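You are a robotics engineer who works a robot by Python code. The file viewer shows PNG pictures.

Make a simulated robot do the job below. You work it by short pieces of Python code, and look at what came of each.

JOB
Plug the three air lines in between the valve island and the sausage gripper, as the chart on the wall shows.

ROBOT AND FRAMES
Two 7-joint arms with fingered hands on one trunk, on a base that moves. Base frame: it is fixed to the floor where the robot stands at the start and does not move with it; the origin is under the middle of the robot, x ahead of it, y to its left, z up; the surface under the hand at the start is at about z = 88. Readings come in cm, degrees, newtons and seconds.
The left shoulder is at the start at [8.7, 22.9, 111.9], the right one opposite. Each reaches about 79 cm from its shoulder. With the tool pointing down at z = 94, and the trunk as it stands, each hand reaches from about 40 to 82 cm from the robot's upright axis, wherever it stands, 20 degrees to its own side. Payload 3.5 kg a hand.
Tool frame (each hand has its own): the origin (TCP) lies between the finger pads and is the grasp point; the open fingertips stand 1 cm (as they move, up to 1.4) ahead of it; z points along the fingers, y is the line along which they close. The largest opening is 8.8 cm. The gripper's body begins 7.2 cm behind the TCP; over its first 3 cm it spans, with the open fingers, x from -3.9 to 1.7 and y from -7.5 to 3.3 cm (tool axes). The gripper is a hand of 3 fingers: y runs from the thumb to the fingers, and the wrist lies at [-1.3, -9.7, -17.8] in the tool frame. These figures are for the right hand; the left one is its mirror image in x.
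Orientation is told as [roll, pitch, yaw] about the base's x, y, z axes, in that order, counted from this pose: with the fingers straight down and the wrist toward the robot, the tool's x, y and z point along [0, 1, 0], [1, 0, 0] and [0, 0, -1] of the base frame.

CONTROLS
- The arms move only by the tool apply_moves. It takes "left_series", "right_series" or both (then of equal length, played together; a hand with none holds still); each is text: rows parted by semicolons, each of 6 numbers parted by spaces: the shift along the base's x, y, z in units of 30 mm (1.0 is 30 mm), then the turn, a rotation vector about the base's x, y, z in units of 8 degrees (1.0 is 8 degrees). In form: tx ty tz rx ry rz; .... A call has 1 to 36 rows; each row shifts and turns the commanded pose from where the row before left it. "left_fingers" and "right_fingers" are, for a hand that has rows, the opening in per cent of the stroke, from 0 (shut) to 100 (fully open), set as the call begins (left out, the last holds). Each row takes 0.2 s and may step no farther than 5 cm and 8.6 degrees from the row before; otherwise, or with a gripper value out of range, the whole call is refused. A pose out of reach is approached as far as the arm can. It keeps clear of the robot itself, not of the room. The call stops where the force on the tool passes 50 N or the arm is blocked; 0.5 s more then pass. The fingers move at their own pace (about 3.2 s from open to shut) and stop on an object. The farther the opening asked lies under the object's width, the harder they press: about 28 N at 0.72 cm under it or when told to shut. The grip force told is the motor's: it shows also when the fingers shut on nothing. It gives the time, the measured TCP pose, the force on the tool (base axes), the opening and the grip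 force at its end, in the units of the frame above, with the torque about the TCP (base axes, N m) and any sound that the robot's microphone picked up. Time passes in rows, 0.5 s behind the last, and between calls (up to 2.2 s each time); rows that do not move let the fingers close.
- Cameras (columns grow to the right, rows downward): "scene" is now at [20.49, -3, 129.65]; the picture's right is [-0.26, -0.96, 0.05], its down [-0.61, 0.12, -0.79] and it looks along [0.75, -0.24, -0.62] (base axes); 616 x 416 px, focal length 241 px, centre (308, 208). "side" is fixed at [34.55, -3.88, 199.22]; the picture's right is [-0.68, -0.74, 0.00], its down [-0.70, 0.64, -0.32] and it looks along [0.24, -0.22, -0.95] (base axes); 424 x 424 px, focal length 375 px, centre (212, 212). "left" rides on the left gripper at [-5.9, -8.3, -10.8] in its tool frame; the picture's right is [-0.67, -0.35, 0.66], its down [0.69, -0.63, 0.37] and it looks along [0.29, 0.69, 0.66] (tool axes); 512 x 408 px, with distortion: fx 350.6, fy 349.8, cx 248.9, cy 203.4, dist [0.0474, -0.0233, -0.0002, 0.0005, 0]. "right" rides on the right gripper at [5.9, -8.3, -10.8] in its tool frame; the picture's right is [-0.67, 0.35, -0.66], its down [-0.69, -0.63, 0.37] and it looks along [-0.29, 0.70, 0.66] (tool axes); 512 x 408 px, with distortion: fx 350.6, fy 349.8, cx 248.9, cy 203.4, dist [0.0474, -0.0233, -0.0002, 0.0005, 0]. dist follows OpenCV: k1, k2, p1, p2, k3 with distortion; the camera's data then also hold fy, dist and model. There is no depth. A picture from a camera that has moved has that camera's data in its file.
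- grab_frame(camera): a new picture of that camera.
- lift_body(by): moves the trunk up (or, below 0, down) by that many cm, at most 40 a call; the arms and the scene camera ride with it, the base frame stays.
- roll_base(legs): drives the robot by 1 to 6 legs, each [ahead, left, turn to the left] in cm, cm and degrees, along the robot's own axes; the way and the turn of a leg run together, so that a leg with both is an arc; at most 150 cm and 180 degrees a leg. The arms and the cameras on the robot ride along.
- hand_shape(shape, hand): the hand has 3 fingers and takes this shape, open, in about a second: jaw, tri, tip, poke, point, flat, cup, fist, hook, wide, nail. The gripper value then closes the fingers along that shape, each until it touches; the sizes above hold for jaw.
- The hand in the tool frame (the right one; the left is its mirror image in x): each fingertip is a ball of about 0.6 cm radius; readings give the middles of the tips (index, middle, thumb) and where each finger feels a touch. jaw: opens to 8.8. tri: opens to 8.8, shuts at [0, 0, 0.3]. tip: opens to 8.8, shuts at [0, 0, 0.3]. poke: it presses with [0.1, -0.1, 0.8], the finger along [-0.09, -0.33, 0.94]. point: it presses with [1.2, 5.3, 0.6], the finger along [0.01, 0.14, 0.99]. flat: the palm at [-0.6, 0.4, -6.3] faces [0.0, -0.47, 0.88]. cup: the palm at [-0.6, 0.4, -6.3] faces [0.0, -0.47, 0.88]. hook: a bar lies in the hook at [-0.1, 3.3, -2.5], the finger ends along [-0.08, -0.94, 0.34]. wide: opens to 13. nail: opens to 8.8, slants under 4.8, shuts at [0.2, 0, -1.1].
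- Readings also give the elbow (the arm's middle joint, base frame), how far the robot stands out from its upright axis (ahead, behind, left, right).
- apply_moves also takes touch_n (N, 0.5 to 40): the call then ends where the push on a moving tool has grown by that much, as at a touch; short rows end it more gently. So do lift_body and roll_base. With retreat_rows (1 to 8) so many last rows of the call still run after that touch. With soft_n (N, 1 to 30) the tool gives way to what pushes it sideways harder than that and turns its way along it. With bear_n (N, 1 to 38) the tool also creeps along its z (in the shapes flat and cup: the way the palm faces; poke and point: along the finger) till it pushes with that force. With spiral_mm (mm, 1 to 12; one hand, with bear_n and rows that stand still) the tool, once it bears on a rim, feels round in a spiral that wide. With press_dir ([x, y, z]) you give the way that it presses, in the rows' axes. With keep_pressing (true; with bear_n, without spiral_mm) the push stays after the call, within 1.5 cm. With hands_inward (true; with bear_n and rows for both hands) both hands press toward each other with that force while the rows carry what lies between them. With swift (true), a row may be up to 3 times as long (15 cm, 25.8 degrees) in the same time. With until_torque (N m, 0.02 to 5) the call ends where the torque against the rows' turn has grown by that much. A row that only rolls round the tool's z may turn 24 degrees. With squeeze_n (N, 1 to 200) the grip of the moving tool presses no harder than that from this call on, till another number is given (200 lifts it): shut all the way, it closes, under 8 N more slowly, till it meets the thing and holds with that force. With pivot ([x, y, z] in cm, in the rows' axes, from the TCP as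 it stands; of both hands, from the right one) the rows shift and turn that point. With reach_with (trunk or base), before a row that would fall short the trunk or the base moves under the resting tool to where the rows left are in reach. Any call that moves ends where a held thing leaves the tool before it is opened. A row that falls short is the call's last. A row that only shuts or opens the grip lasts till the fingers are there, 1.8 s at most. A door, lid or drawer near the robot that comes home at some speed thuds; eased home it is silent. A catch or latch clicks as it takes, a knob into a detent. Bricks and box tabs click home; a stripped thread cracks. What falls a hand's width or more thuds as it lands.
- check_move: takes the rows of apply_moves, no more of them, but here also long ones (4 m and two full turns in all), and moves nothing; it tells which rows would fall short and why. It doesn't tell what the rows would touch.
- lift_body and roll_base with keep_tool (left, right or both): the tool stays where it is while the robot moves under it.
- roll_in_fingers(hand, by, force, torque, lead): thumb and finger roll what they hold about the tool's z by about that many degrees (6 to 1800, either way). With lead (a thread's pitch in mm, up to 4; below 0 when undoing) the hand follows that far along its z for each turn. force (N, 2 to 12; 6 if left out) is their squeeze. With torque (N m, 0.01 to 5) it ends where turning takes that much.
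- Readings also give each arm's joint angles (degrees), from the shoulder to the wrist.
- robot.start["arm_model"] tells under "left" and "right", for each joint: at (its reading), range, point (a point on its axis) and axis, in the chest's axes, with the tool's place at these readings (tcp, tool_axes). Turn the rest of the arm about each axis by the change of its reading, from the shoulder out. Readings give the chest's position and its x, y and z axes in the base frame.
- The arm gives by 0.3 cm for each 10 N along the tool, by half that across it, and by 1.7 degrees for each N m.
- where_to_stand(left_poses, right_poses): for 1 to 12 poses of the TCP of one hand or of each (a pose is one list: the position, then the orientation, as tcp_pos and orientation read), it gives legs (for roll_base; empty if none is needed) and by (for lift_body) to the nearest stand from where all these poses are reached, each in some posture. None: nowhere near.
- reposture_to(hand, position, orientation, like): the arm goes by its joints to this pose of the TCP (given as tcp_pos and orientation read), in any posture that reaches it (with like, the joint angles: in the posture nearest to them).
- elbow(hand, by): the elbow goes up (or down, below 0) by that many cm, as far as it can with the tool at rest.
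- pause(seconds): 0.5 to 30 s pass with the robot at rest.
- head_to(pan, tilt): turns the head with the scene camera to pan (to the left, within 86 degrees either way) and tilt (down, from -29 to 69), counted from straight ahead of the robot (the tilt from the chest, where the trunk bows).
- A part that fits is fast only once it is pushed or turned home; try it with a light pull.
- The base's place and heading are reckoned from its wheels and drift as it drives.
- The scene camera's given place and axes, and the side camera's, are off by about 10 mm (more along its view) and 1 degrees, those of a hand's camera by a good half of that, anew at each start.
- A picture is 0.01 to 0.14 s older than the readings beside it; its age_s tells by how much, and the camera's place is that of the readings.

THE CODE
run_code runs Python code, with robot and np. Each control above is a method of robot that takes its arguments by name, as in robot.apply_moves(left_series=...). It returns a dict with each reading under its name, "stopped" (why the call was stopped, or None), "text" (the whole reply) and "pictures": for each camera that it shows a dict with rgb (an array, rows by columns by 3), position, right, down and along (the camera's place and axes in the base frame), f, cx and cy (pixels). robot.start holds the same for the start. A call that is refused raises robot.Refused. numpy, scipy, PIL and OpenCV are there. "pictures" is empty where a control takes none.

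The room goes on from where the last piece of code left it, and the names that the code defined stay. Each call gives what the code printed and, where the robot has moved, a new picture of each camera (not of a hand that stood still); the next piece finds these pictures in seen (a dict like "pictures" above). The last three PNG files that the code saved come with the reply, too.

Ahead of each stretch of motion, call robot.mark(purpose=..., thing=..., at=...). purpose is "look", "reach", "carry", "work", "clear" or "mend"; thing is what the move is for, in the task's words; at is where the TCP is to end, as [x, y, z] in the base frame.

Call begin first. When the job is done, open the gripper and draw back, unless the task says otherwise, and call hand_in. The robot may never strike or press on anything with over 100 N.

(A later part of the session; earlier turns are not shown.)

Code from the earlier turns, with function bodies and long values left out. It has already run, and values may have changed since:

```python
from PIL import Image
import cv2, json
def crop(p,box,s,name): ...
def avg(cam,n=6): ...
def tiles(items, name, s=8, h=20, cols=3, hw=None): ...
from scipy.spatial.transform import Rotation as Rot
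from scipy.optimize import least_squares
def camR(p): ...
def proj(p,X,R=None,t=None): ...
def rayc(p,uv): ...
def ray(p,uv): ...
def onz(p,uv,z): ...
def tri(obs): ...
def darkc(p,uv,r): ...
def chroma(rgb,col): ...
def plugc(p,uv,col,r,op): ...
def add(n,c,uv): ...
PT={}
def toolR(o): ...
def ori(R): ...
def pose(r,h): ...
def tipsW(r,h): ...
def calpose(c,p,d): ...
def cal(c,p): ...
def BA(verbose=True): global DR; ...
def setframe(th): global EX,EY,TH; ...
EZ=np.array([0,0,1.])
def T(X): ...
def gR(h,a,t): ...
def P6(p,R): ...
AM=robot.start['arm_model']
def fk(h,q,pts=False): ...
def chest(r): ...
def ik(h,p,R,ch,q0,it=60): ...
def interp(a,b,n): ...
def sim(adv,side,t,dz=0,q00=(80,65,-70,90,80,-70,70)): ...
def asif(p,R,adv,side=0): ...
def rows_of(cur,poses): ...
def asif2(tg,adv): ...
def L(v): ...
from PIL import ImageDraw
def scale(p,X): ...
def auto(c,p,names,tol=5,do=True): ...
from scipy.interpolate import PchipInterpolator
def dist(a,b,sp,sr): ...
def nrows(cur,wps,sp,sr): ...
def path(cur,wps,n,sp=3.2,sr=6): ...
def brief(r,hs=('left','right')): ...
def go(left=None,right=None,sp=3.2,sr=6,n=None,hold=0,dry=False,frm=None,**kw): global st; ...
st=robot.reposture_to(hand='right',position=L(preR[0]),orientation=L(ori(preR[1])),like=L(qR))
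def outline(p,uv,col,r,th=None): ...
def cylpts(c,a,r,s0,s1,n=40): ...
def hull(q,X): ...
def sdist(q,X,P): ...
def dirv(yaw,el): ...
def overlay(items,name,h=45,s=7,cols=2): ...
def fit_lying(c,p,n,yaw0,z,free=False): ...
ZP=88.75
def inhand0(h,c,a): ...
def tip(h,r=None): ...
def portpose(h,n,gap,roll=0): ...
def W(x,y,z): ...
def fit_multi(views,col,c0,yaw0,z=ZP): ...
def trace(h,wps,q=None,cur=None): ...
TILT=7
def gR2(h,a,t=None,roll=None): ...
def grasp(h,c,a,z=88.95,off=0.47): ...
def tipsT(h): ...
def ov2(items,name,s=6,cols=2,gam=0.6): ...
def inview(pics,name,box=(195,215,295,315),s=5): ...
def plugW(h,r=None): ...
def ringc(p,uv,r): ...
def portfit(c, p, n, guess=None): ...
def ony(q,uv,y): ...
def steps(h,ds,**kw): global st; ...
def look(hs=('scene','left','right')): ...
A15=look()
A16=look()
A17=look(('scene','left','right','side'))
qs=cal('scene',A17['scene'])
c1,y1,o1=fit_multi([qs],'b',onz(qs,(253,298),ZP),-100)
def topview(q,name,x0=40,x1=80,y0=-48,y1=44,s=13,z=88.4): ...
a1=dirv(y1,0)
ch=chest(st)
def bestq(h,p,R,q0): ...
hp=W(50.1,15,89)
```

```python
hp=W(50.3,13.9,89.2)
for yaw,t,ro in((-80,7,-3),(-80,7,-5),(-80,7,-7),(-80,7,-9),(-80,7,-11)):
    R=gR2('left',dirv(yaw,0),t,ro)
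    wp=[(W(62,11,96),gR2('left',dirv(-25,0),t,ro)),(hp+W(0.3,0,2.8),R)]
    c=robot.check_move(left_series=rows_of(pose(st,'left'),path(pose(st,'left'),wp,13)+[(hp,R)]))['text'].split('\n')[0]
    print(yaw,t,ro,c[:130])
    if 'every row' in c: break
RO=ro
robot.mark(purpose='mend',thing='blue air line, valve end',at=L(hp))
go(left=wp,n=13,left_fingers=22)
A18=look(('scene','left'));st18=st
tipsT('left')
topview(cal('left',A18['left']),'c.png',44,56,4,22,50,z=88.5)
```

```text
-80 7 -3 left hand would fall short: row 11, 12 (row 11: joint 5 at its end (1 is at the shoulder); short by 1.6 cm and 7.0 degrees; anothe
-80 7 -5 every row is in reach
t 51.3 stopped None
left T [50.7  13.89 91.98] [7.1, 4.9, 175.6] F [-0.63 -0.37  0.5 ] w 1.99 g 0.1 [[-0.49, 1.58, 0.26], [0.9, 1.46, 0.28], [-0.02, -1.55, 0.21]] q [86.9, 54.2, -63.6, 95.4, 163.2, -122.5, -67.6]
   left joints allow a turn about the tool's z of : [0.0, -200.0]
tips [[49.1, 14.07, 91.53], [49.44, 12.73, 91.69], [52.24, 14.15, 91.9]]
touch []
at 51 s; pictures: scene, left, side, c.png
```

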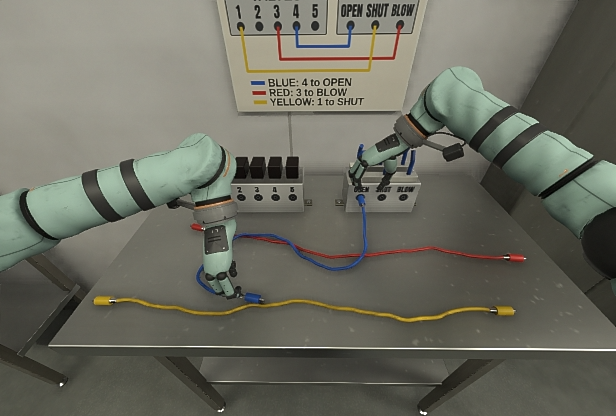

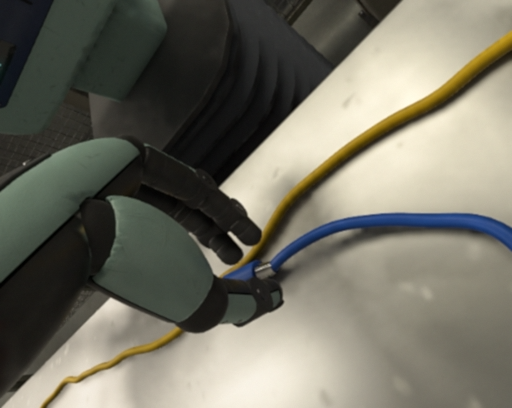

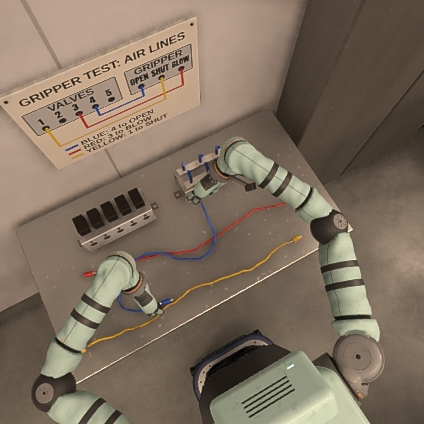

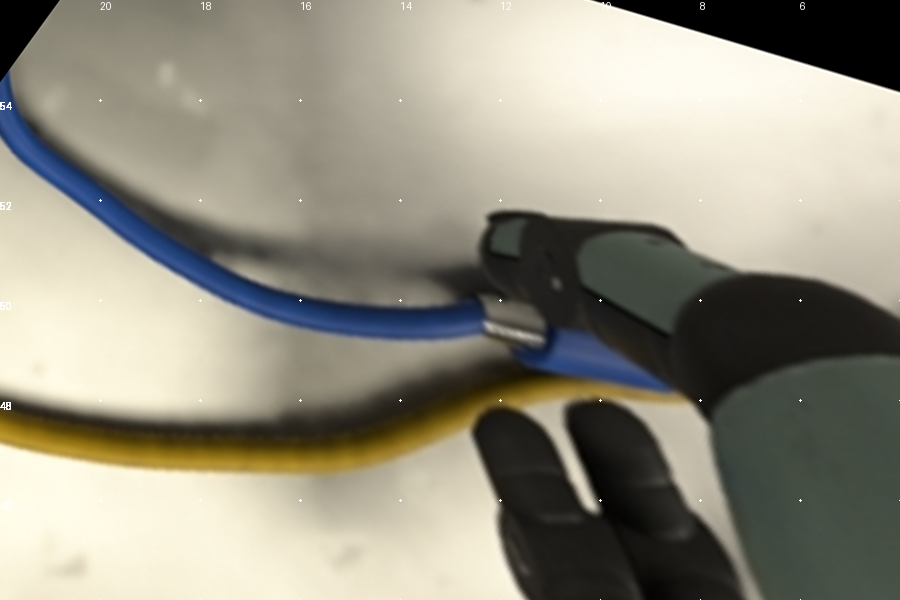

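```python
steps('left',[(-.25,0,-.6),(-.25,0,-.8),(-.05,0,-.7),(0,0,-.45),(0,0,-.25)],touch_n=4);tipsT('left')
if T(st['left_tcp_pos'])[2]<89.45:
    steps('left',[(.15,0,-.03),(.15,0,-.03),(0,0,0),(0,0,0)],left_fingers=0,squeeze_n=5);tipsT('left')
```

```text
t 52.9 stopped None
left T [49.98 13.8  89.32] [7.1, 4.8, 175.8] F [-1.19 -0.2   0.2 ] w 1.97 g 0.1 [[-0.49, 1.58, 0.26], [0.87, 1.55, 0.35], [-0.02, -1.55, 0.21]] q [83.0, 53.3, -63.0, 96.7, 158.5, -120.0, -69.0]
   left_touch : [[-0.77, 1.72, 1.03], None, None]
   left joints allow a turn about the tool's z of : [150.0, -190.0]
tips [[48.38, 13.98, 88.87], [48.64, 12.64, 88.95], [51.52, 14.06, 89.24]]
touch [[48.28, 14.15, 88.06], None, None]
t 54.1 stopped None
left T [50.43 13.85 89.34] [7.1, 4.8, 175.8] F [-0.24 -0.27  1.4 ] w 0.01 g 3.1 [[-0.64, 0.56, 0.43], [0.95, 0.76, 0.31], [-0.14, -0.91, 0.43]] q [83.2, 52.9, -63.1, 95.7, 158.6, -120.4, -69.3]
   left_mean force : [-0.45, 0.16, 0.69]
   left_touch : [[-1.05, 0.82, 1.09], [1.21, 0.27, 0.44], None]
   right_mean force : [0.29, 0.17, 0.06]
   left joints allow a turn about the tool's z of : [150.0, -190.0]
tips [[49.83, 14.33, 88.79], [49.87, 12.76, 89.09], [51.35, 14.1, 88.97]]
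touch [[49.57, 14.62, 88.06], [50.41, 12.57, 89.03], None]
at 54 s; pictures: scene, left, side
```

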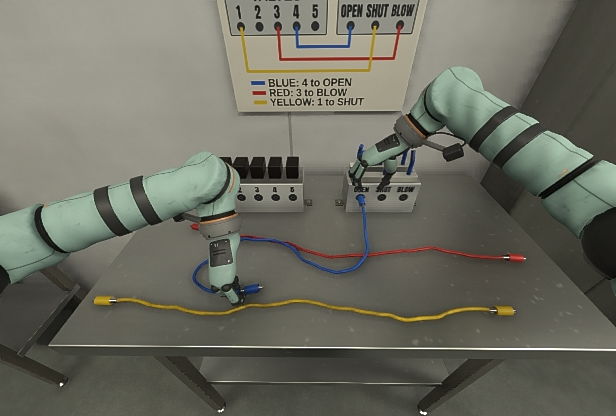

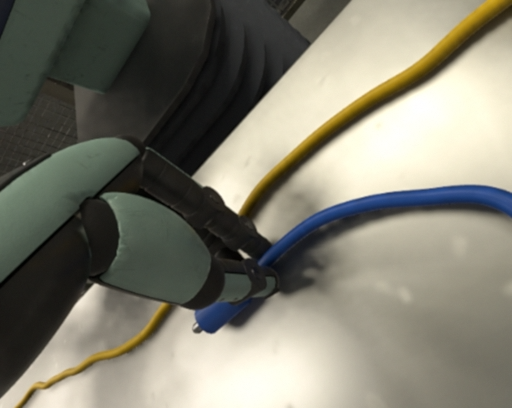

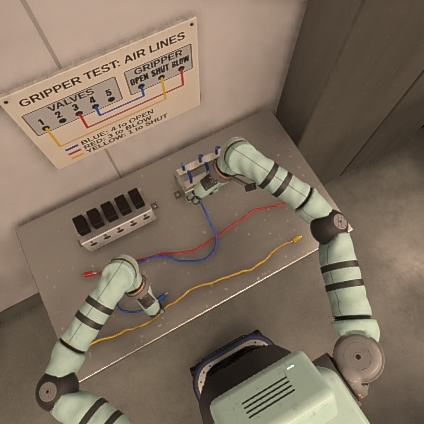

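```python
tg=(W(52.3,14.2,89.45),gR2('left',dirv(-45,0)))
robot.mark(purpose='mend',thing='blue air line, valve end',at=L(tg[0]))
go(left=[tg],n=7);tipsT('left')
A19=look(('scene','left'));st19=st
qs=cal('scene',A19['scene']);topview(qs,'b.png')
c1,y1,o1=fit_multi([qs],'b',np.r_[(tg[0]+3.3*dirv(-45,0))[:2],ZP],-45);overlay(o1+[(cal('left',A19['left']),c1,dirv(y1,0),None,60)],'a.png')
```

```text
t 55.9 stopped None
left T [52.18 14.25 89.46] [7.0, -1.7, -149.4] F [0.58 0.15 1.2 ] w 0.01 g 3.3 [[-0.47, 0.58, 0.37], [1.03, 0.6, 0.41], [-0.04, -0.96, 0.33]] q [76.7, 58.9, -57.8, 95.6, 151.9, -99.5, -56.9]
   left_touch : [None, [1.1, 0.14, 0.64], [0.35, -0.59, 0.63]]
   left joints allow a turn about the tool's z of : [40.0, -170.0]
tips [[51.46, 14.13, 89.05], [52.5, 13.06, 89.2], [52.85, 14.92, 89.1]]
touch [None, [52.89, 13.31, 88.96], [52.88, 14.35, 88.86]]
b [55.02 11.52 88.75] -43.92965612789428
at 56 s; pictures: scene, left, side, b.png, a.png
```

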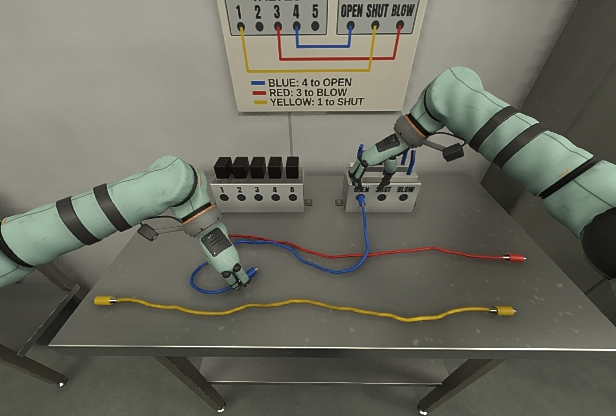

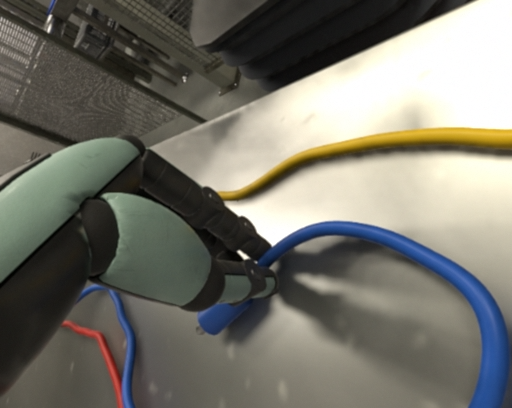

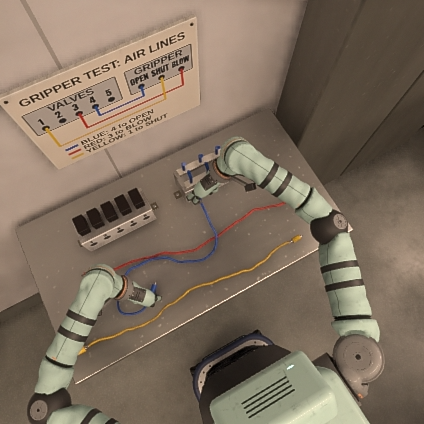

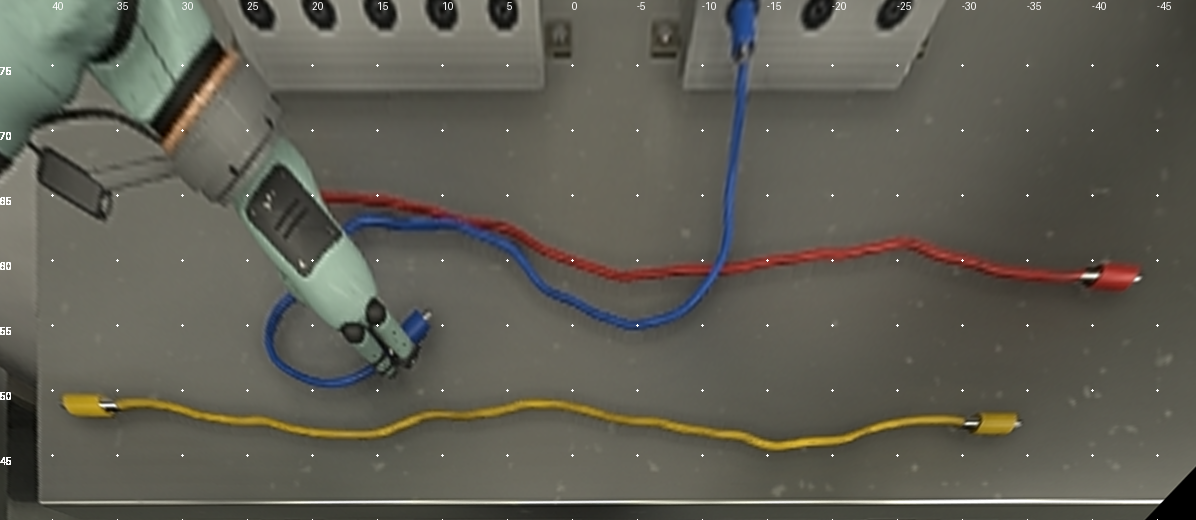

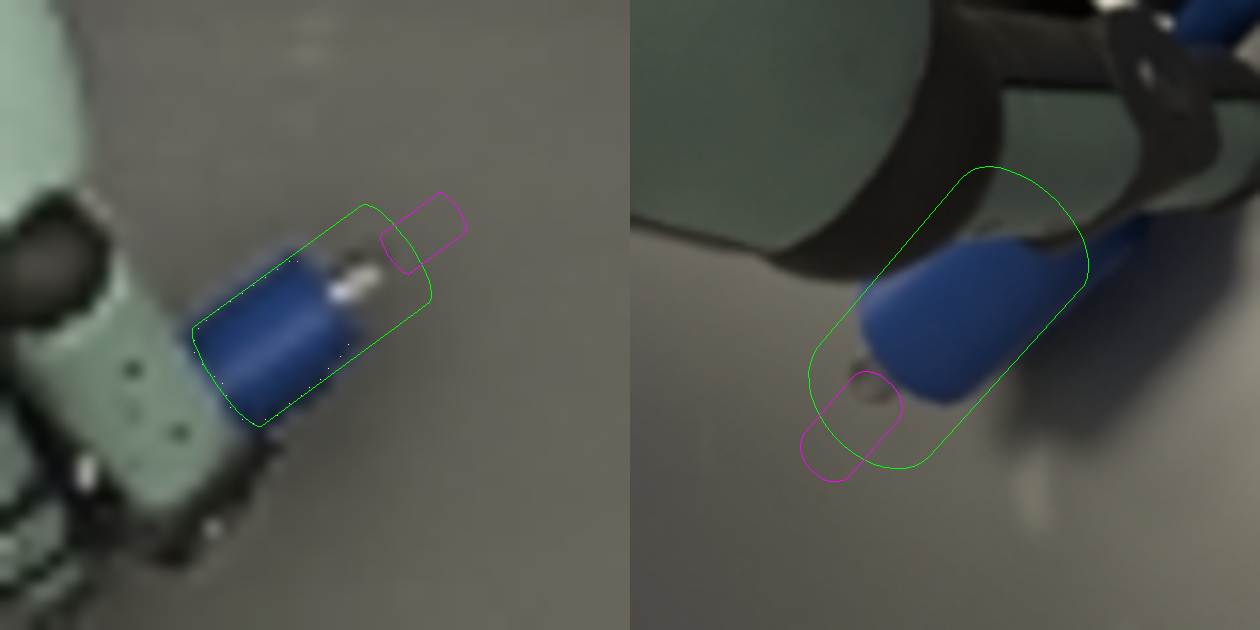

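```python
k=np.cos(np.radians(45))
steps('left',[(0,0,-.05),(0,0,-.03),(.15*k,-.15*k,0),(.45*k,-.45*k,0),(.7*k,-.7*k,0),(.6*k,-.6*k,0),(.3*k,-.3*k,0)],left_fingers=38);tipsT('left')
A20=look(('scene','left','right'));st20=st
c1=W(54.25,12.25,ZP)
ov2([(cal('left',A20['left']),c1,dirv(-44,0),[],60),(cal('scene',A20['scene']),c1,dirv(-44,0),[],25)],'a.png')
```

```text
t 58.6 stopped None
left T [53.81 12.74 89.17] [7.0, -1.8, -149.4] F [-0.27  0.24  0.3 ] w 3.25 g 0.0 [[-0.54, 2.2, 0.46], [1.07, 2.22, 0.44], [-0.06, -2.24, 0.31]] q [78.5, 55.0, -58.6, 90.8, 151.6, -100.5, -56.8]
   left joints allow a turn about the tool's z of : [30.0, -170.0]
tips [[51.9, 11.52, 88.72], [53.01, 10.38, 88.93], [55.38, 14.33, 88.78]]
touch []
at 59 s; pictures: scene, left, side, a.png
```

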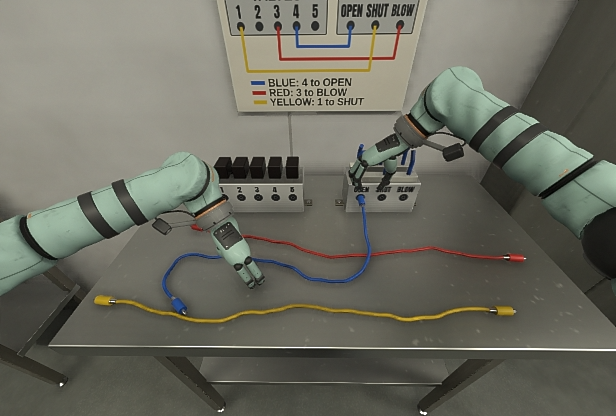

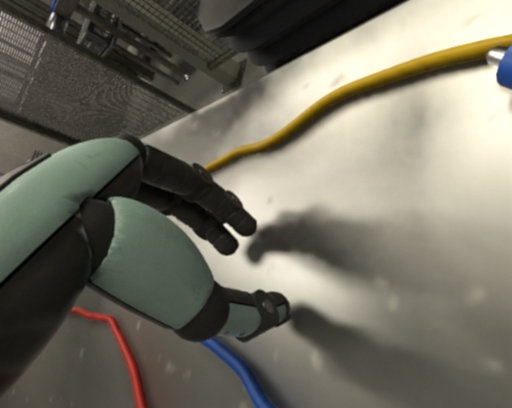

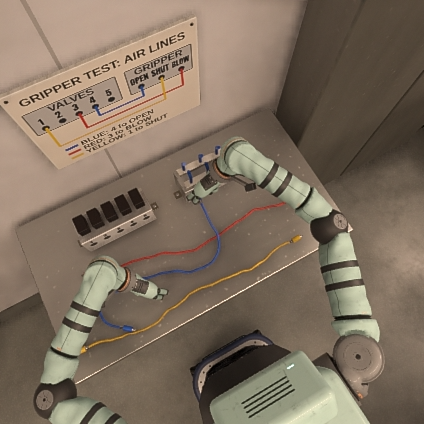

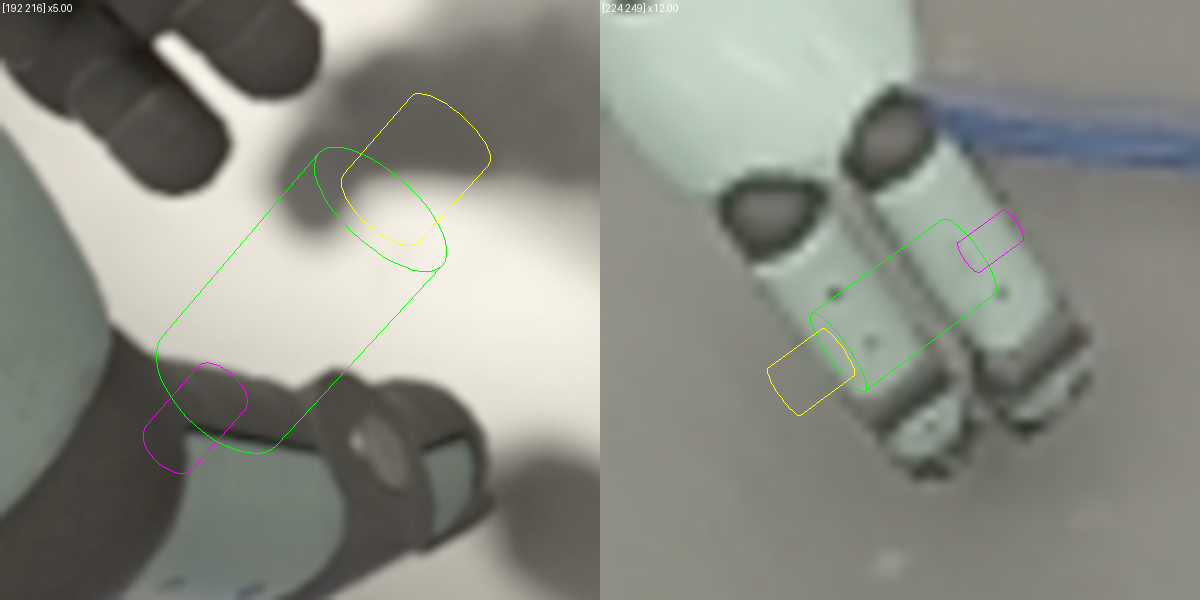

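```python
A20=look(('scene','left','right','side'))
qs=cal('scene',A20['scene']);topview(qs,'b.png');topview(qs,'c.png',42,66,12,44,35,z=88.5)
c1,y1,o1=fit_multi([qs],'b',onz(qs,(178,305),ZP),-125)
for pos,yaw in((W(53.5,27,89.2),175),(W(56,26.5,89.2),155),(W(57.5,25.5,89.2),135)):
    R=gR2('left',dirv(yaw,0))
    wp=[(W(54,16,94),gR2('left',dirv(20,0))),(W(55,22,94),gR2('left',dirv(90,0))),(pos+3*EZ,R),(pos,R)]
    print(yaw,robot.check_move(left_series=rows_of(pose(st,'left'),wp))['text'].split('\n')[0])
```

```text
b [47.69 23.09 88.75] -133.25044979569765
175 every row is in reach
155 every row is in reach
135 every row is in reach
at 59 s; pictures: scene, side, b.png, c.png
```

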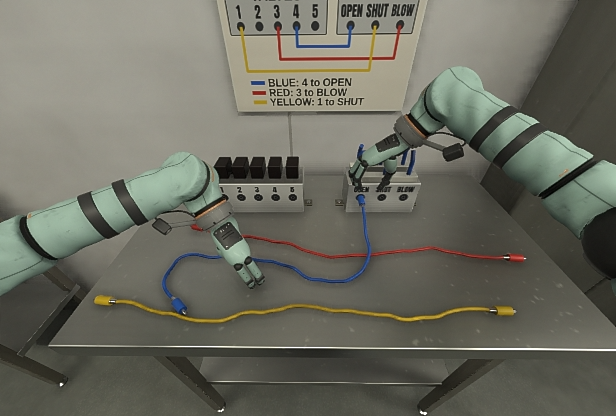

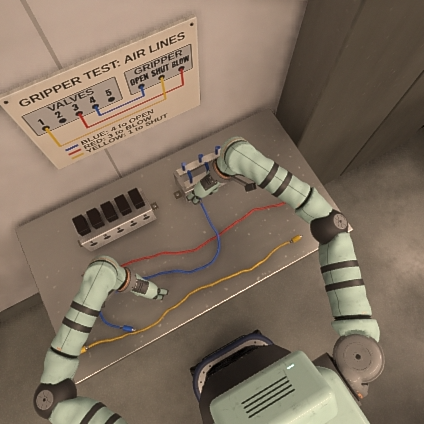

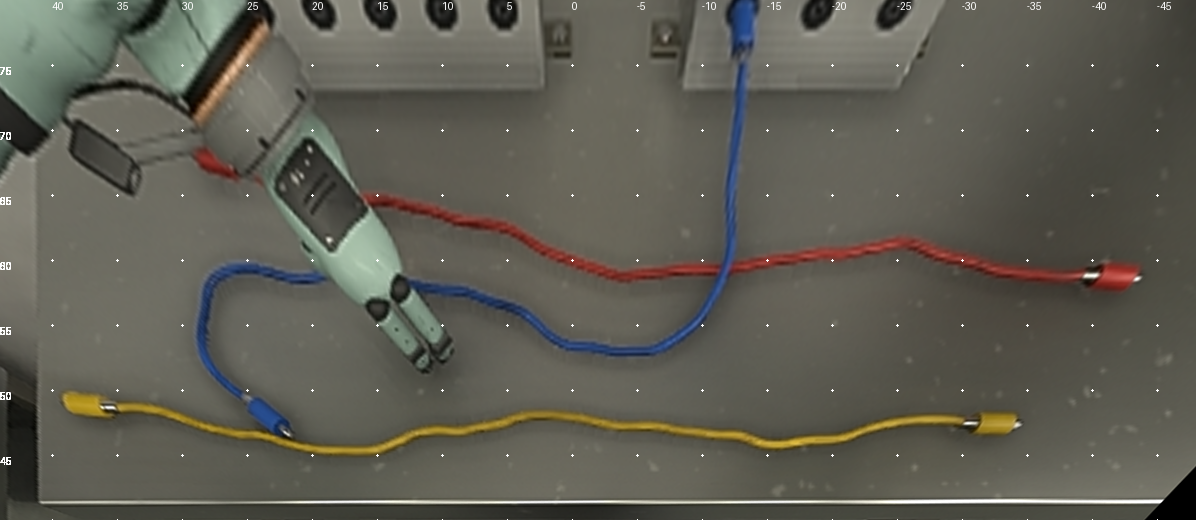

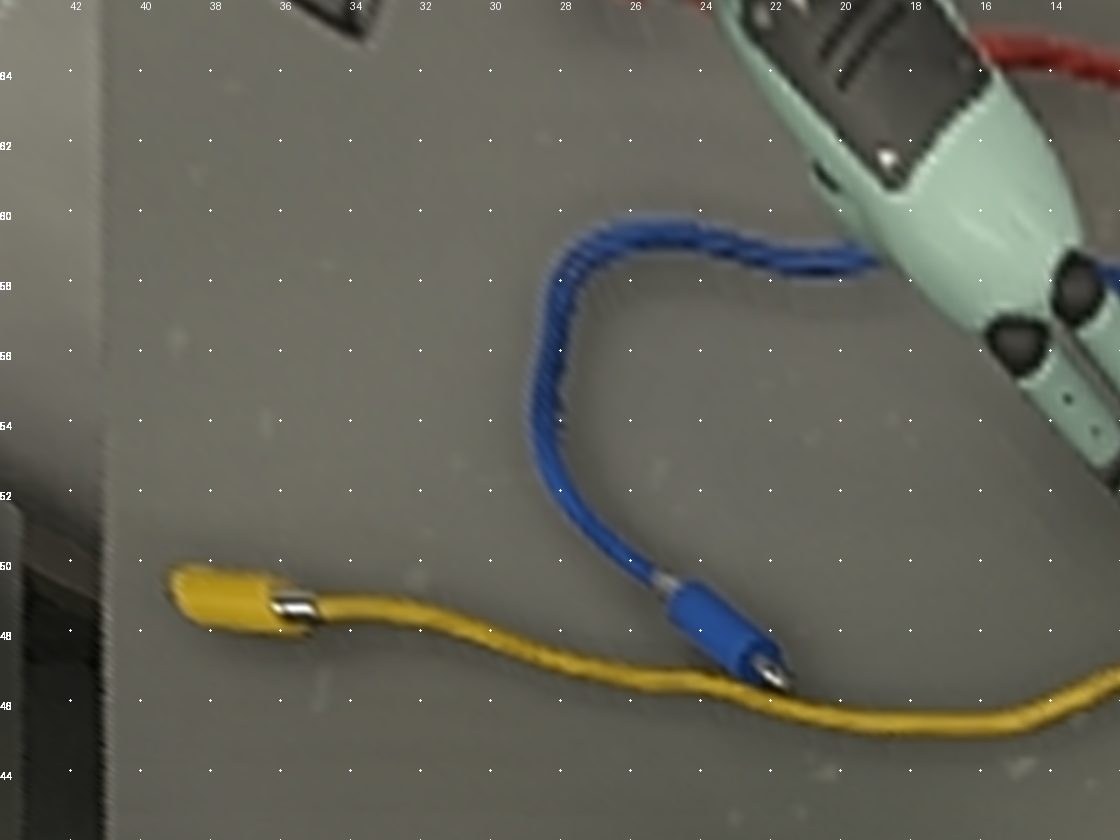

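```python
for pos,yaw in((W(50.6,26.6,89.2),215),(W(51.2,27.2,89.2),205),(W(52,27.9,89.2),195),(W(52.6,28.2,89.2),185),(W(54,28.4,89.2),175)):
    R=gR2('left',dirv(yaw,0))
    wp=[(W(54,16,94),gR2('left',dirv(20,0))),(W(55,22,94),gR2('left',dirv(100,0))),(pos+3*EZ,R),(pos,R)]
    print(yaw,robot.check_move(left_series=rows_of(pose(st,'left'),wp))['text'].split('\n')[0],bestq('left',pos,R,(90,70,-90,110,100,-120,150)))
```

```text
215 left hand would fall short: row 3, 4 (row 3: joint 3, 7 at its end (1 is at the shoulder); short by 1.8 cm and 30.0 degrees; another posture of the arm reaches the last pose; with reach_with the robot looks for a place from which the rows are in reach) (array([ 139.,   37., -153.,   98.,  166.,  -89.,  184.]), np.float64(0.01))
205 left hand would fall short: row 3, 4 (row 3: joint 3, 7 at its end (1 is at the shoulder); short by 1.3 cm and 19.0 degrees; another posture of the arm reaches the last pose; with reach_with the robot looks for a place from which the rows are in reach) (array([ 139.,   38., -151.,  100.,  158.,  -88.,  180.]), np.float64(0.0))
195 left hand would fall short: row 3, 4 (row 3: joint 3, 7 at its end (1 is at the shoulder); short by 0.8 cm and 8.0 degrees; another posture of the arm reaches the last pose; with reach_with the robot looks for a place from which the rows are in reach) (array([ 138.,   41., -149.,  102.,  148.,  -87.,  177.]), np.float64(0.0))
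185 every row is in reach (array([ 138.,   44., -146.,  105.,  139.,  -87.,  174.]), np.float64(0.0))
175 every row is in reach (array([ 136.,   47., -142.,  106.,  130.,  -89.,  171.]), np.float64(0.0))
at 59 s; pictures: scene, side
```

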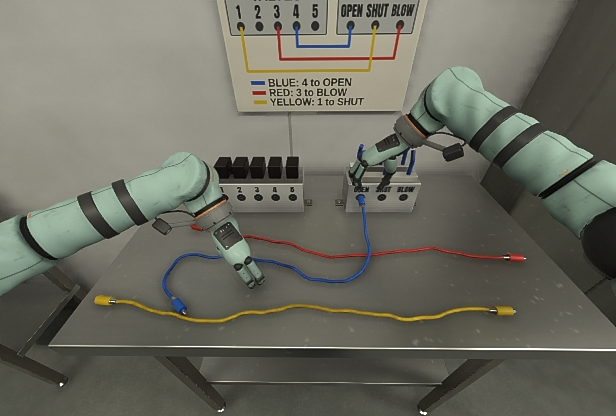

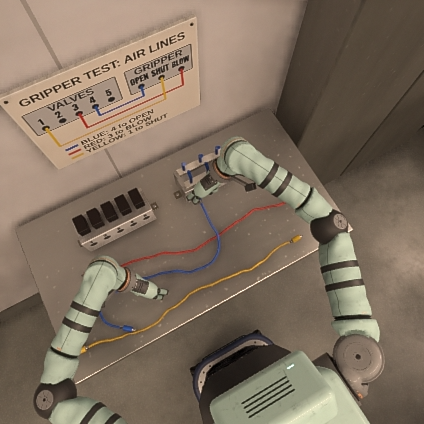

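```python
def path(cur,wps,n,sp=3.2,sr=6):
    Wp=[cur]+list(wps); s=np.r_[0,np.cumsum([dist(a,b,sp,sr) for a,b in zip(Wp,Wp[1:])])]; s/=s[-1]
    E=np.array([ori(R) for p,R in Wp]);E[:,2]=np.degrees(np.unwrap(np.radians(E[:,2])))
    f=PchipInterpolator(s,np.c_[np.array([p for p,R in Wp]),E])
    w=np.ones(n)
    if n>=4: w[0]=.6;w[-1]=.45;w[-2]=.85
    u=np.minimum(np.cumsum(w)/w.sum(),1)
    return [(y[:3],toolR(y[3:])) for y in f(u)]
hp=W(52.8,28.0,89.2);R=gR2('left',dirv(160,0),3,2)
wp=[(W(53.6,13.2,92.3),gR2('left',dirv(-35,0))),(W(53.5,21,94),gR2('left',dirv(60,0))),(hp+3.8*EZ,R)]
robot.mark(purpose='mend',thing='blue air line, valve end',at=L(hp))
go(left=wp,sr=7.5,left_fingers=40)
A21=look(('scene','left','right','side'));st21=st
topview(cal('left',A21['left']),'c.png',44,62,18,38,40,z=88.5);topview(cal('scene',A21['scene']),'b.png',44,62,18,38,40,z=88.5)
```

```text
t 65.3 stopped None
left T [52.78 27.83 93.12] [2.7, -1.8, 56.3] F [-0.19  0.36  0.3 ] w 3.34 g 0.0 [[-0.4, 2.26, 0.34], [0.96, 2.32, 0.39], [0.03, -2.38, 0.24]] q [137.4, 61.4, -131.3, 120.3, 117.9, -98.2, 173.2]
   left joints allow a turn about the tool's z of : [180.0, -10.0]
at 65 s; pictures: scene, left, side, c.png, b.png
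```

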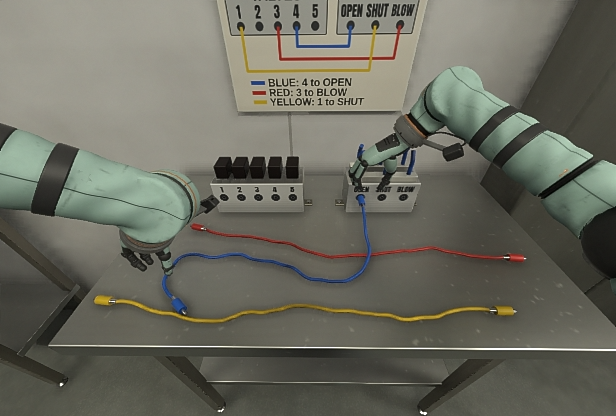

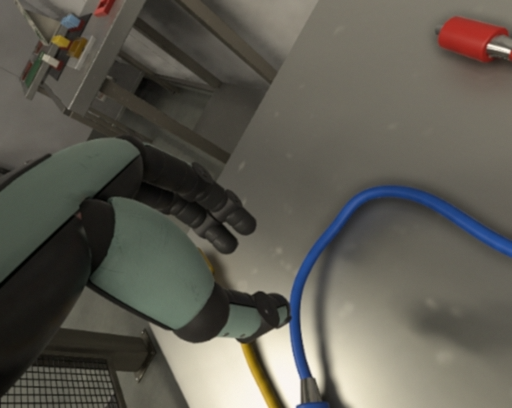

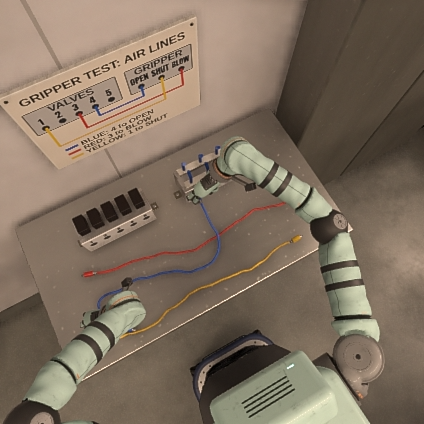

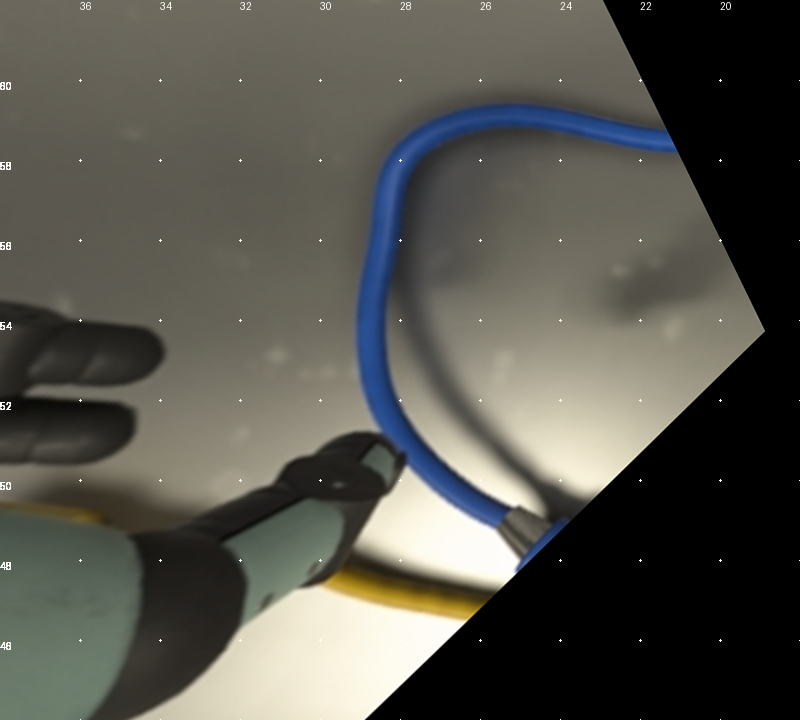

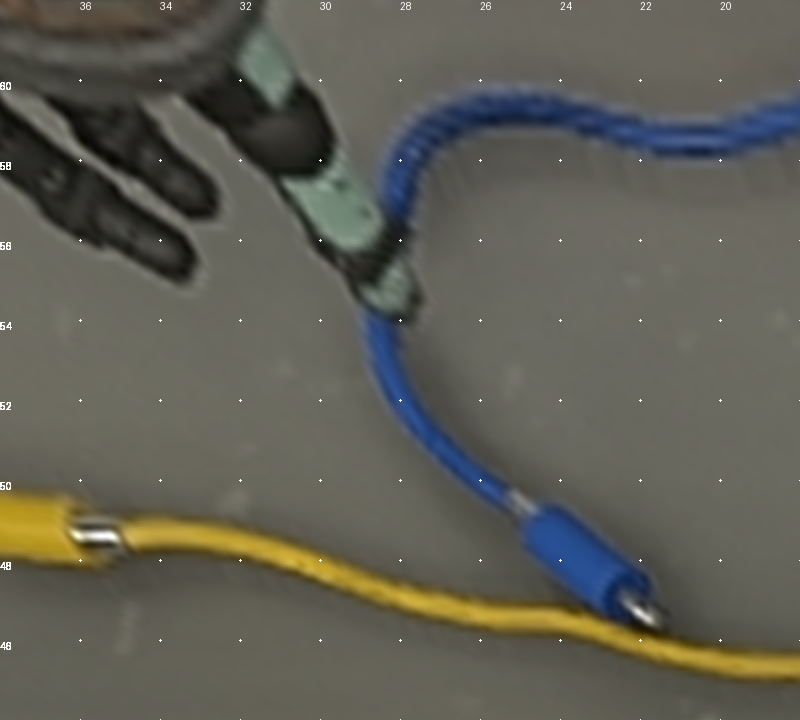

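```python
go(left=[(W(52.8,27.95,89.7),R)],n=5)
steps('left',[(0,0,0)],left_fingers=0,squeeze_n=8);tipsT('left')
```

```text
t 66.5 stopped None
left T [52.88 27.93 89.76] [3.6, -2.2, 55.6] F [-0.78  0.22 -0.3 ] w 3.34 g 0.0 [[-0.4, 2.26, 0.34], [0.96, 2.32, 0.39], [0.03, -2.38, 0.24]] q [135.5, 56.2, -136.2, 119.4, 113.1, -90.5, 173.2]
   left joints allow a turn about the tool's z of : [90.0, -10.0]
t 68.5 stopped None
left T [52.86 27.92 89.79] [3.6, -2.2, 55.6] F [ 1.07 -0.56  0.3 ] w 0.0 g 8.4 [[-0.52, -0.1, 0.17], [0.96, -0.24, 0.27], [0.08, -0.53, 0.28]] q [135.5, 56.3, -136.2, 119.4, 113.1, -90.5, 173.1]
   left_mean force : [0.18, -0.11, 0.2]
   right_mean force : [-0.03, -0.03, 0.11]
   left joints allow a turn about the tool's z of : [90.0, -10.0]
tips [[53.3, 27.66, 89.58], [51.86, 28.04, 89.57], [52.58, 27.47, 89.5]]
touch []
at 69 s; pictures: scene, left, side
```

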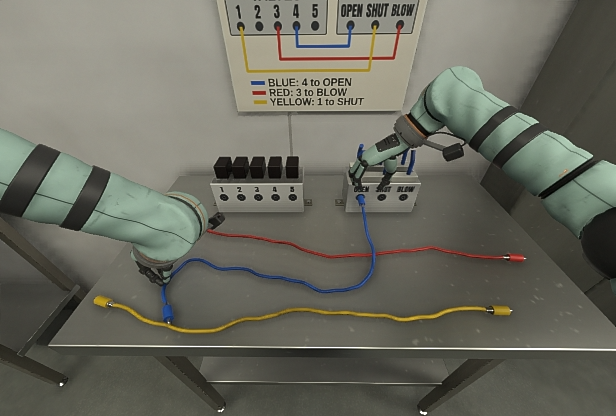

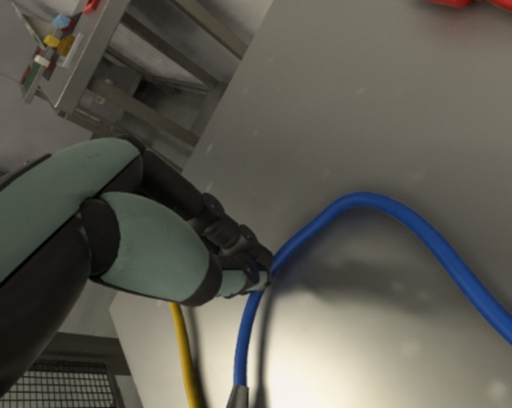

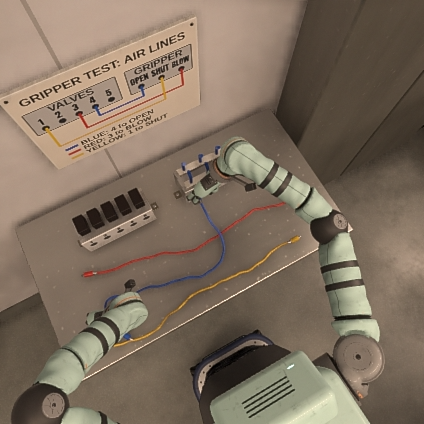

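```python
A22=look(('scene','left','right','side'));st22=st
qs=cal('scene',A22['scene']);topview(qs,'b.png');topview(qs,'c.png',40,58,14,42,40,z=88.5)
c1,y1,o1=fit_multi([qs],'b',onz(qs,(168,312),ZP),-155)
print(A18['left']['position'],A19['left']['position'])
im=np.hstack([A18['left']['rgb'],A19['left']['rgb'],A20['left']['rgb']]);Image.fromarray((255*(im/255.)**.7).astype(np.uint8)).save('a.png')
```

```text
b [46.7  24.61 88.75] -151.38638021218935
[ 60.47   7.61 102.57] [57.82 11.53 99.02]
at 69 s; pictures: b.png, c.png, a.png
```

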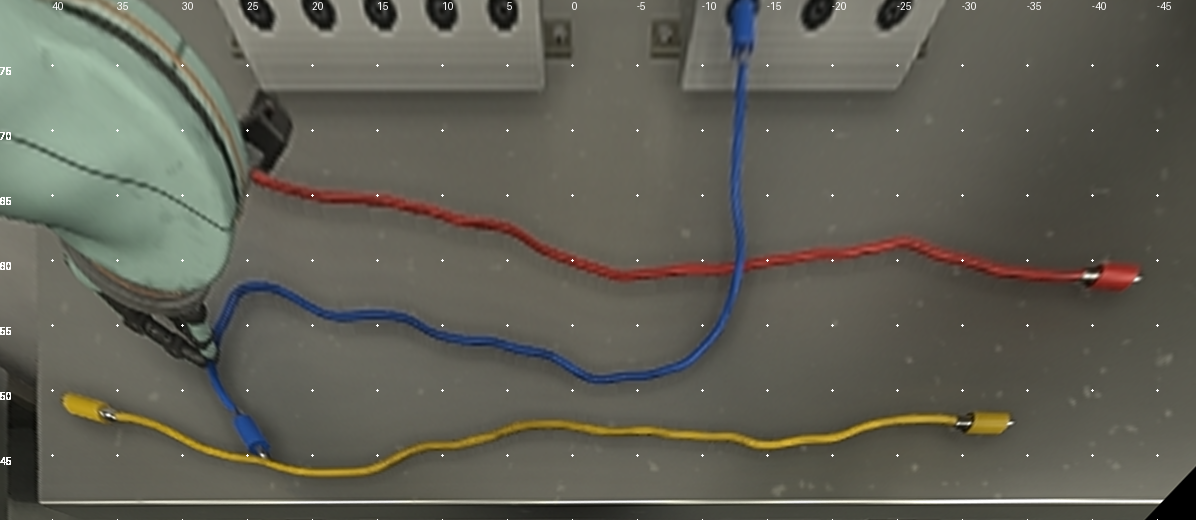

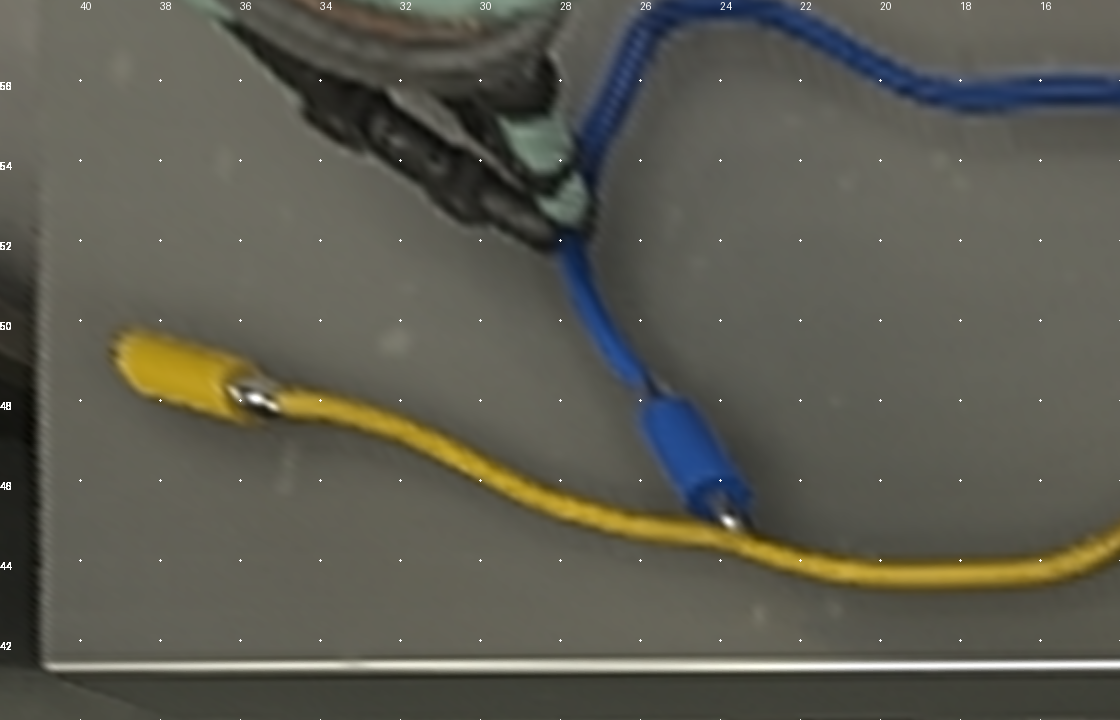

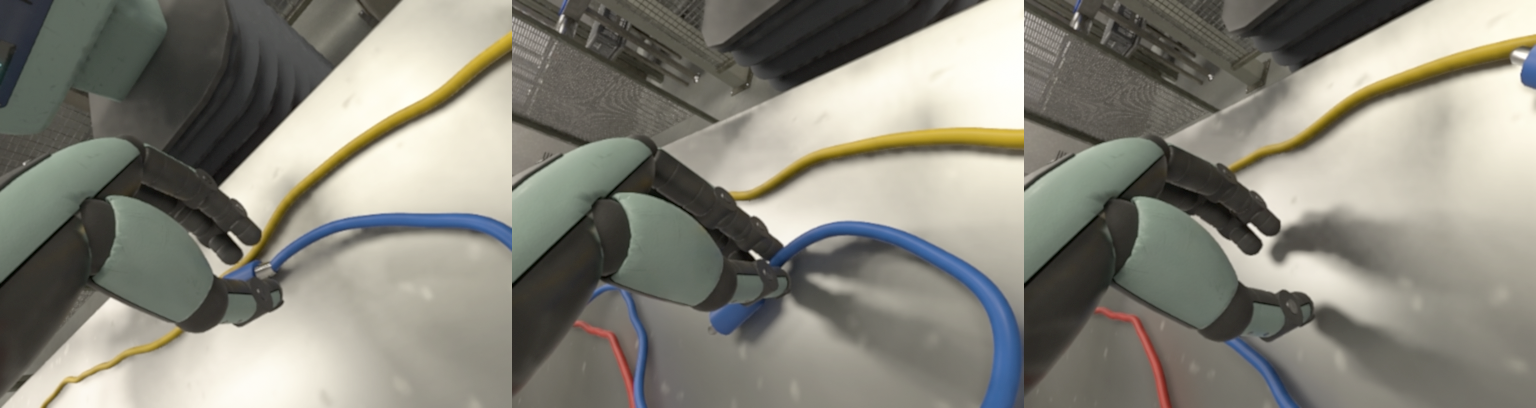

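```python
inview([A22['left']],'a.png',box=(205,220,325,340),s=7);inview([A22['scene']],'b.png',box=(135,255,195,325),s=11)
for A,uv in((A19,(238,88)),(A19,(175,112)),(A18,(355,35)),(A18,(330,60))): print(T(onz(cal('left',A['left']),uv,0)))
ql=cal('left',A22['left'])
for z in (88.3,88.8,89.3,89.8):
    print(z,[T(onz(ql,uv,z)).round(1).tolist() for uv in((280,259),(256,295),(245,330))],[T(onz(qs,uv,z)).round(1).tolist() for uv in (proj(qs,W(54.5,27.0,88.5)),proj(qs,W(51.5,27.65,88.5)))])
```

```text
[ -62.76 -132.89    0.  ]
[ -71.57 -214.9     0.  ]
[-54.38  23.68   0.  ]
[-54.86  11.73   0.  ]
88.3 [[53.4, 27.8, 88.3], [51.3, 28.0, 88.3], [49.7, 27.6, 88.3]] [[54.6, 27.1, 88.3], [51.6, 27.8, 88.3]]
88.8 [[53.5, 27.4, 88.8], [51.5, 27.6, 88.8], [50.0, 27.1, 88.8]] [[54.3, 26.8, 88.8], [51.3, 27.4, 88.8]]
89.3 [[53.6, 26.9, 89.3], [51.7, 27.1, 89.3], [50.2, 26.6, 89.3]] [[53.9, 26.5, 89.3], [51.0, 27.1, 89.3]]
89.8 [[53.7, 26.4, 89.8], [51.9, 26.6, 89.8], [50.5, 26.2, 89.8]] [[53.6, 26.1, 89.8], [50.7, 26.8, 89.8]]
at 69 s; pictures: a.png, b.png
```

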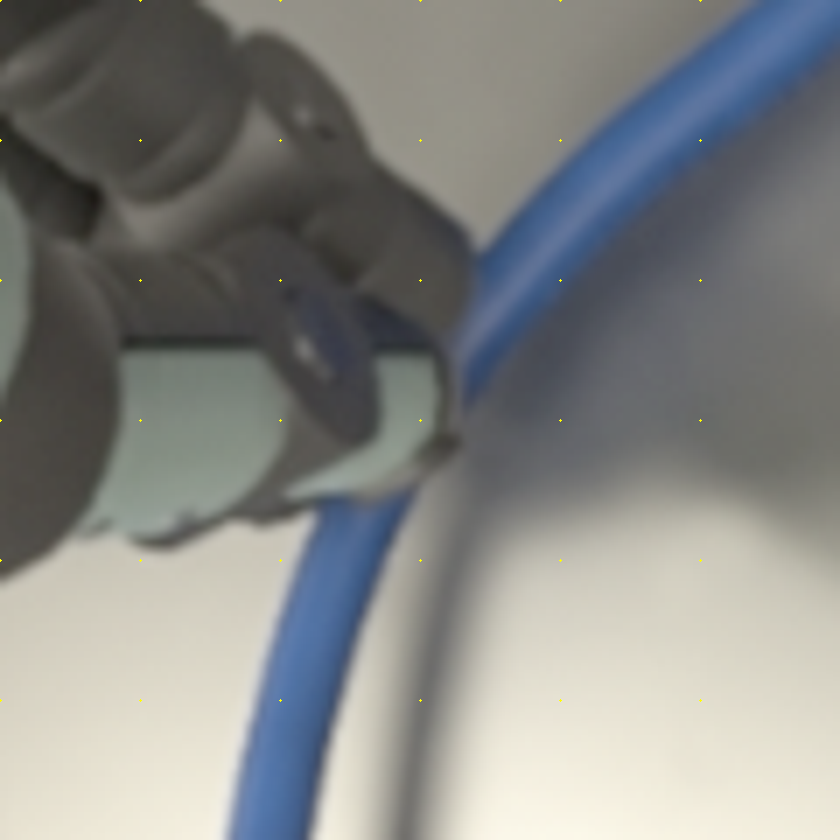

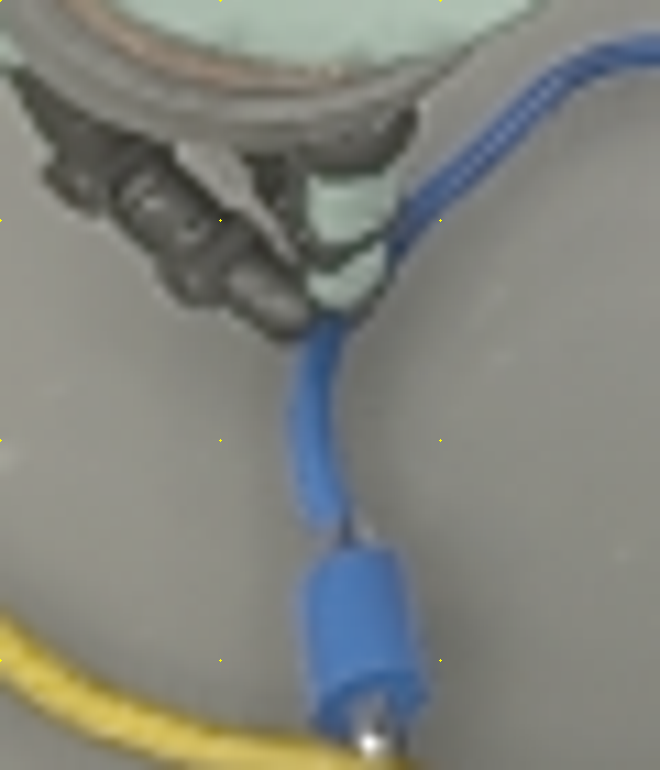

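```python
def bestq2(h,p,R,q0,ch):
    cp,cR=ch;p=cR.T@(p-cp);R=cR.T@R;rg=np.array(AM[h]['range']);mid=rg.mean(1);hw=(rg[:,1]-rg[:,0])/2
    def f(q):
        pp,RR=fk(h,q);return np.r_[10*(p-pp),200*Rot.from_matrix(R@RR.T).as_rotvec(),np.exp(-(hw-np.abs(q-mid))/8)]
    s=least_squares(f,np.array(q0,float),max_nfev=150);return s.x.round(),round(np.linalg.norm(s.fun[:6])/10,2),round((hw-np.abs(s.x-mid)).min())
cp1,cR1=chest(st);b0=np.r_[st['robot x, y, heading'][:2],0]
Rg=gR2('left',dirv(209,0));pg=c1+0.3*EZ
for dx,dy,dth,dz in((0,0,0,0),(0,0,0,15),(0,0,0,27),(-15,0,0,0),(-15,0,0,15),(0,-15,0,0),(0,-25,0,0),(-10,-15,0,0),(-15,-15,0,0),(-15,-15,0,15),(-10,-25,0,0),(-15,-15,20,0),(-10,0,25,0),(-20,0,25,0),(-25,0,0,0)):
    Rz=Rot.from_euler('z',dth,degrees=True).as_matrix()
    c_=(Rz@(cp1-b0)+b0+W(dx,dy,dz),Rz@cR1)
    print((dx,dy,dth,dz),*bestq2('left',pg,Rg,st['left_joint angles'],c_),*bestq2('left',pg,Rg,(80,50,-90,100,30,-150,130),c_))
```

```text
(0, 0, 0, 0) [ 145.   32. -156.  109.  164.  -79.  180.] 0.03 -9 [  63.  -34.   39.  109.  -26. -167.  137.] 0.04 -11
(0, 0, 0, 15) [ 123.   21. -157.   98.  156.  -62.  181.] 0.04 -10 [  39.  -27.   26.   98.   -4. -162.  156.] 0.01 -4
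(0, 0, 0, 27) [ 103.   14. -156.   79.  152.  -60.  182.] 0.06 -10 [  31.  -17.   18.   79.    2. -145.  163.] 0.0 6
(-15, 0, 0, 0) [ 124.   30. -145.   62.  172. -111.  180.] 0.05 -8 [  89.  -17.   67.   63.  -36. -151.  147.] 0.0 6
(-15, 0, 0, 15) [ 104.   21. -144.   47.  164. -101.  176.] 0.01 -4 [  73.  -12.   54.   47.  -24. -139.  156.] 0.0 11
(0, -15, 0, 0) [ 139.   62. -156.  109.  140.  -91.  182.] 0.07 -10 [  62.  -13.   48.  110.  -31. -149.  105.] 0.0 10
(0, -25, 0, 0) [ 133.   81. -149.  101.  130. -104.  177.] 0.02 -5 [  64.    0.   58.  102.  -34. -136.   90.] 0.0 23
(-10, -15, 0, 0) [ 127.   54. -147.   81.  150. -101.  173.] 0.01 -1 [  75.   -7.   57.   82.  -36. -142.  116.] 0.0 16
(-15, -15, 0, 0) [ 119.   48. -141.   63.  154. -109.  169.] 0.0 3 [  84.   -1.   65.   63.  -42. -136.  122.] 0.0 22
(-15, -15, 0, 15) [  98.   39. -136.   48.  147.  -97.  165.] 0.0 7 [  67.    4.   49.   48.  -20. -131.  139.] 0.0 27
(-10, -25, 0, 0) [ 118.   66. -138.   73.  139. -106.  166.] 0.0 6 [  76.    6.   64.   73.  -42. -129.  103.] 0.0 29
(-15, -15, 20, 0) [ 105.   10. -110.   11.  141. -130.  161.] 1.72 9 [  98.    8.  -33.   11.   70. -141.  164.] 1.73 8
(-10, 0, 25, 0) [ 109.  -12. -112.    2.  164. -150.  184.] 0.33 -12 [ 113.  -18.  129.   13.  -85. -141.  171.] 0.18 1
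(-20, 0, 25, 0) [ 112.   -7. -119.   11.  152. -122.  168.] 7.16 4 [ 104.   -9.  -31.   11.   69. -135.  172.] 7.17 0
(-25, 0, 0, 0) [ 103.   18. -116.   11.  157. -137.  176.] 2.84 -4 [ 102.   18. -104.   11.  146. -139.  178.] 2.84 -6
at 69 s; pictures: none, as the robot has not moved
```

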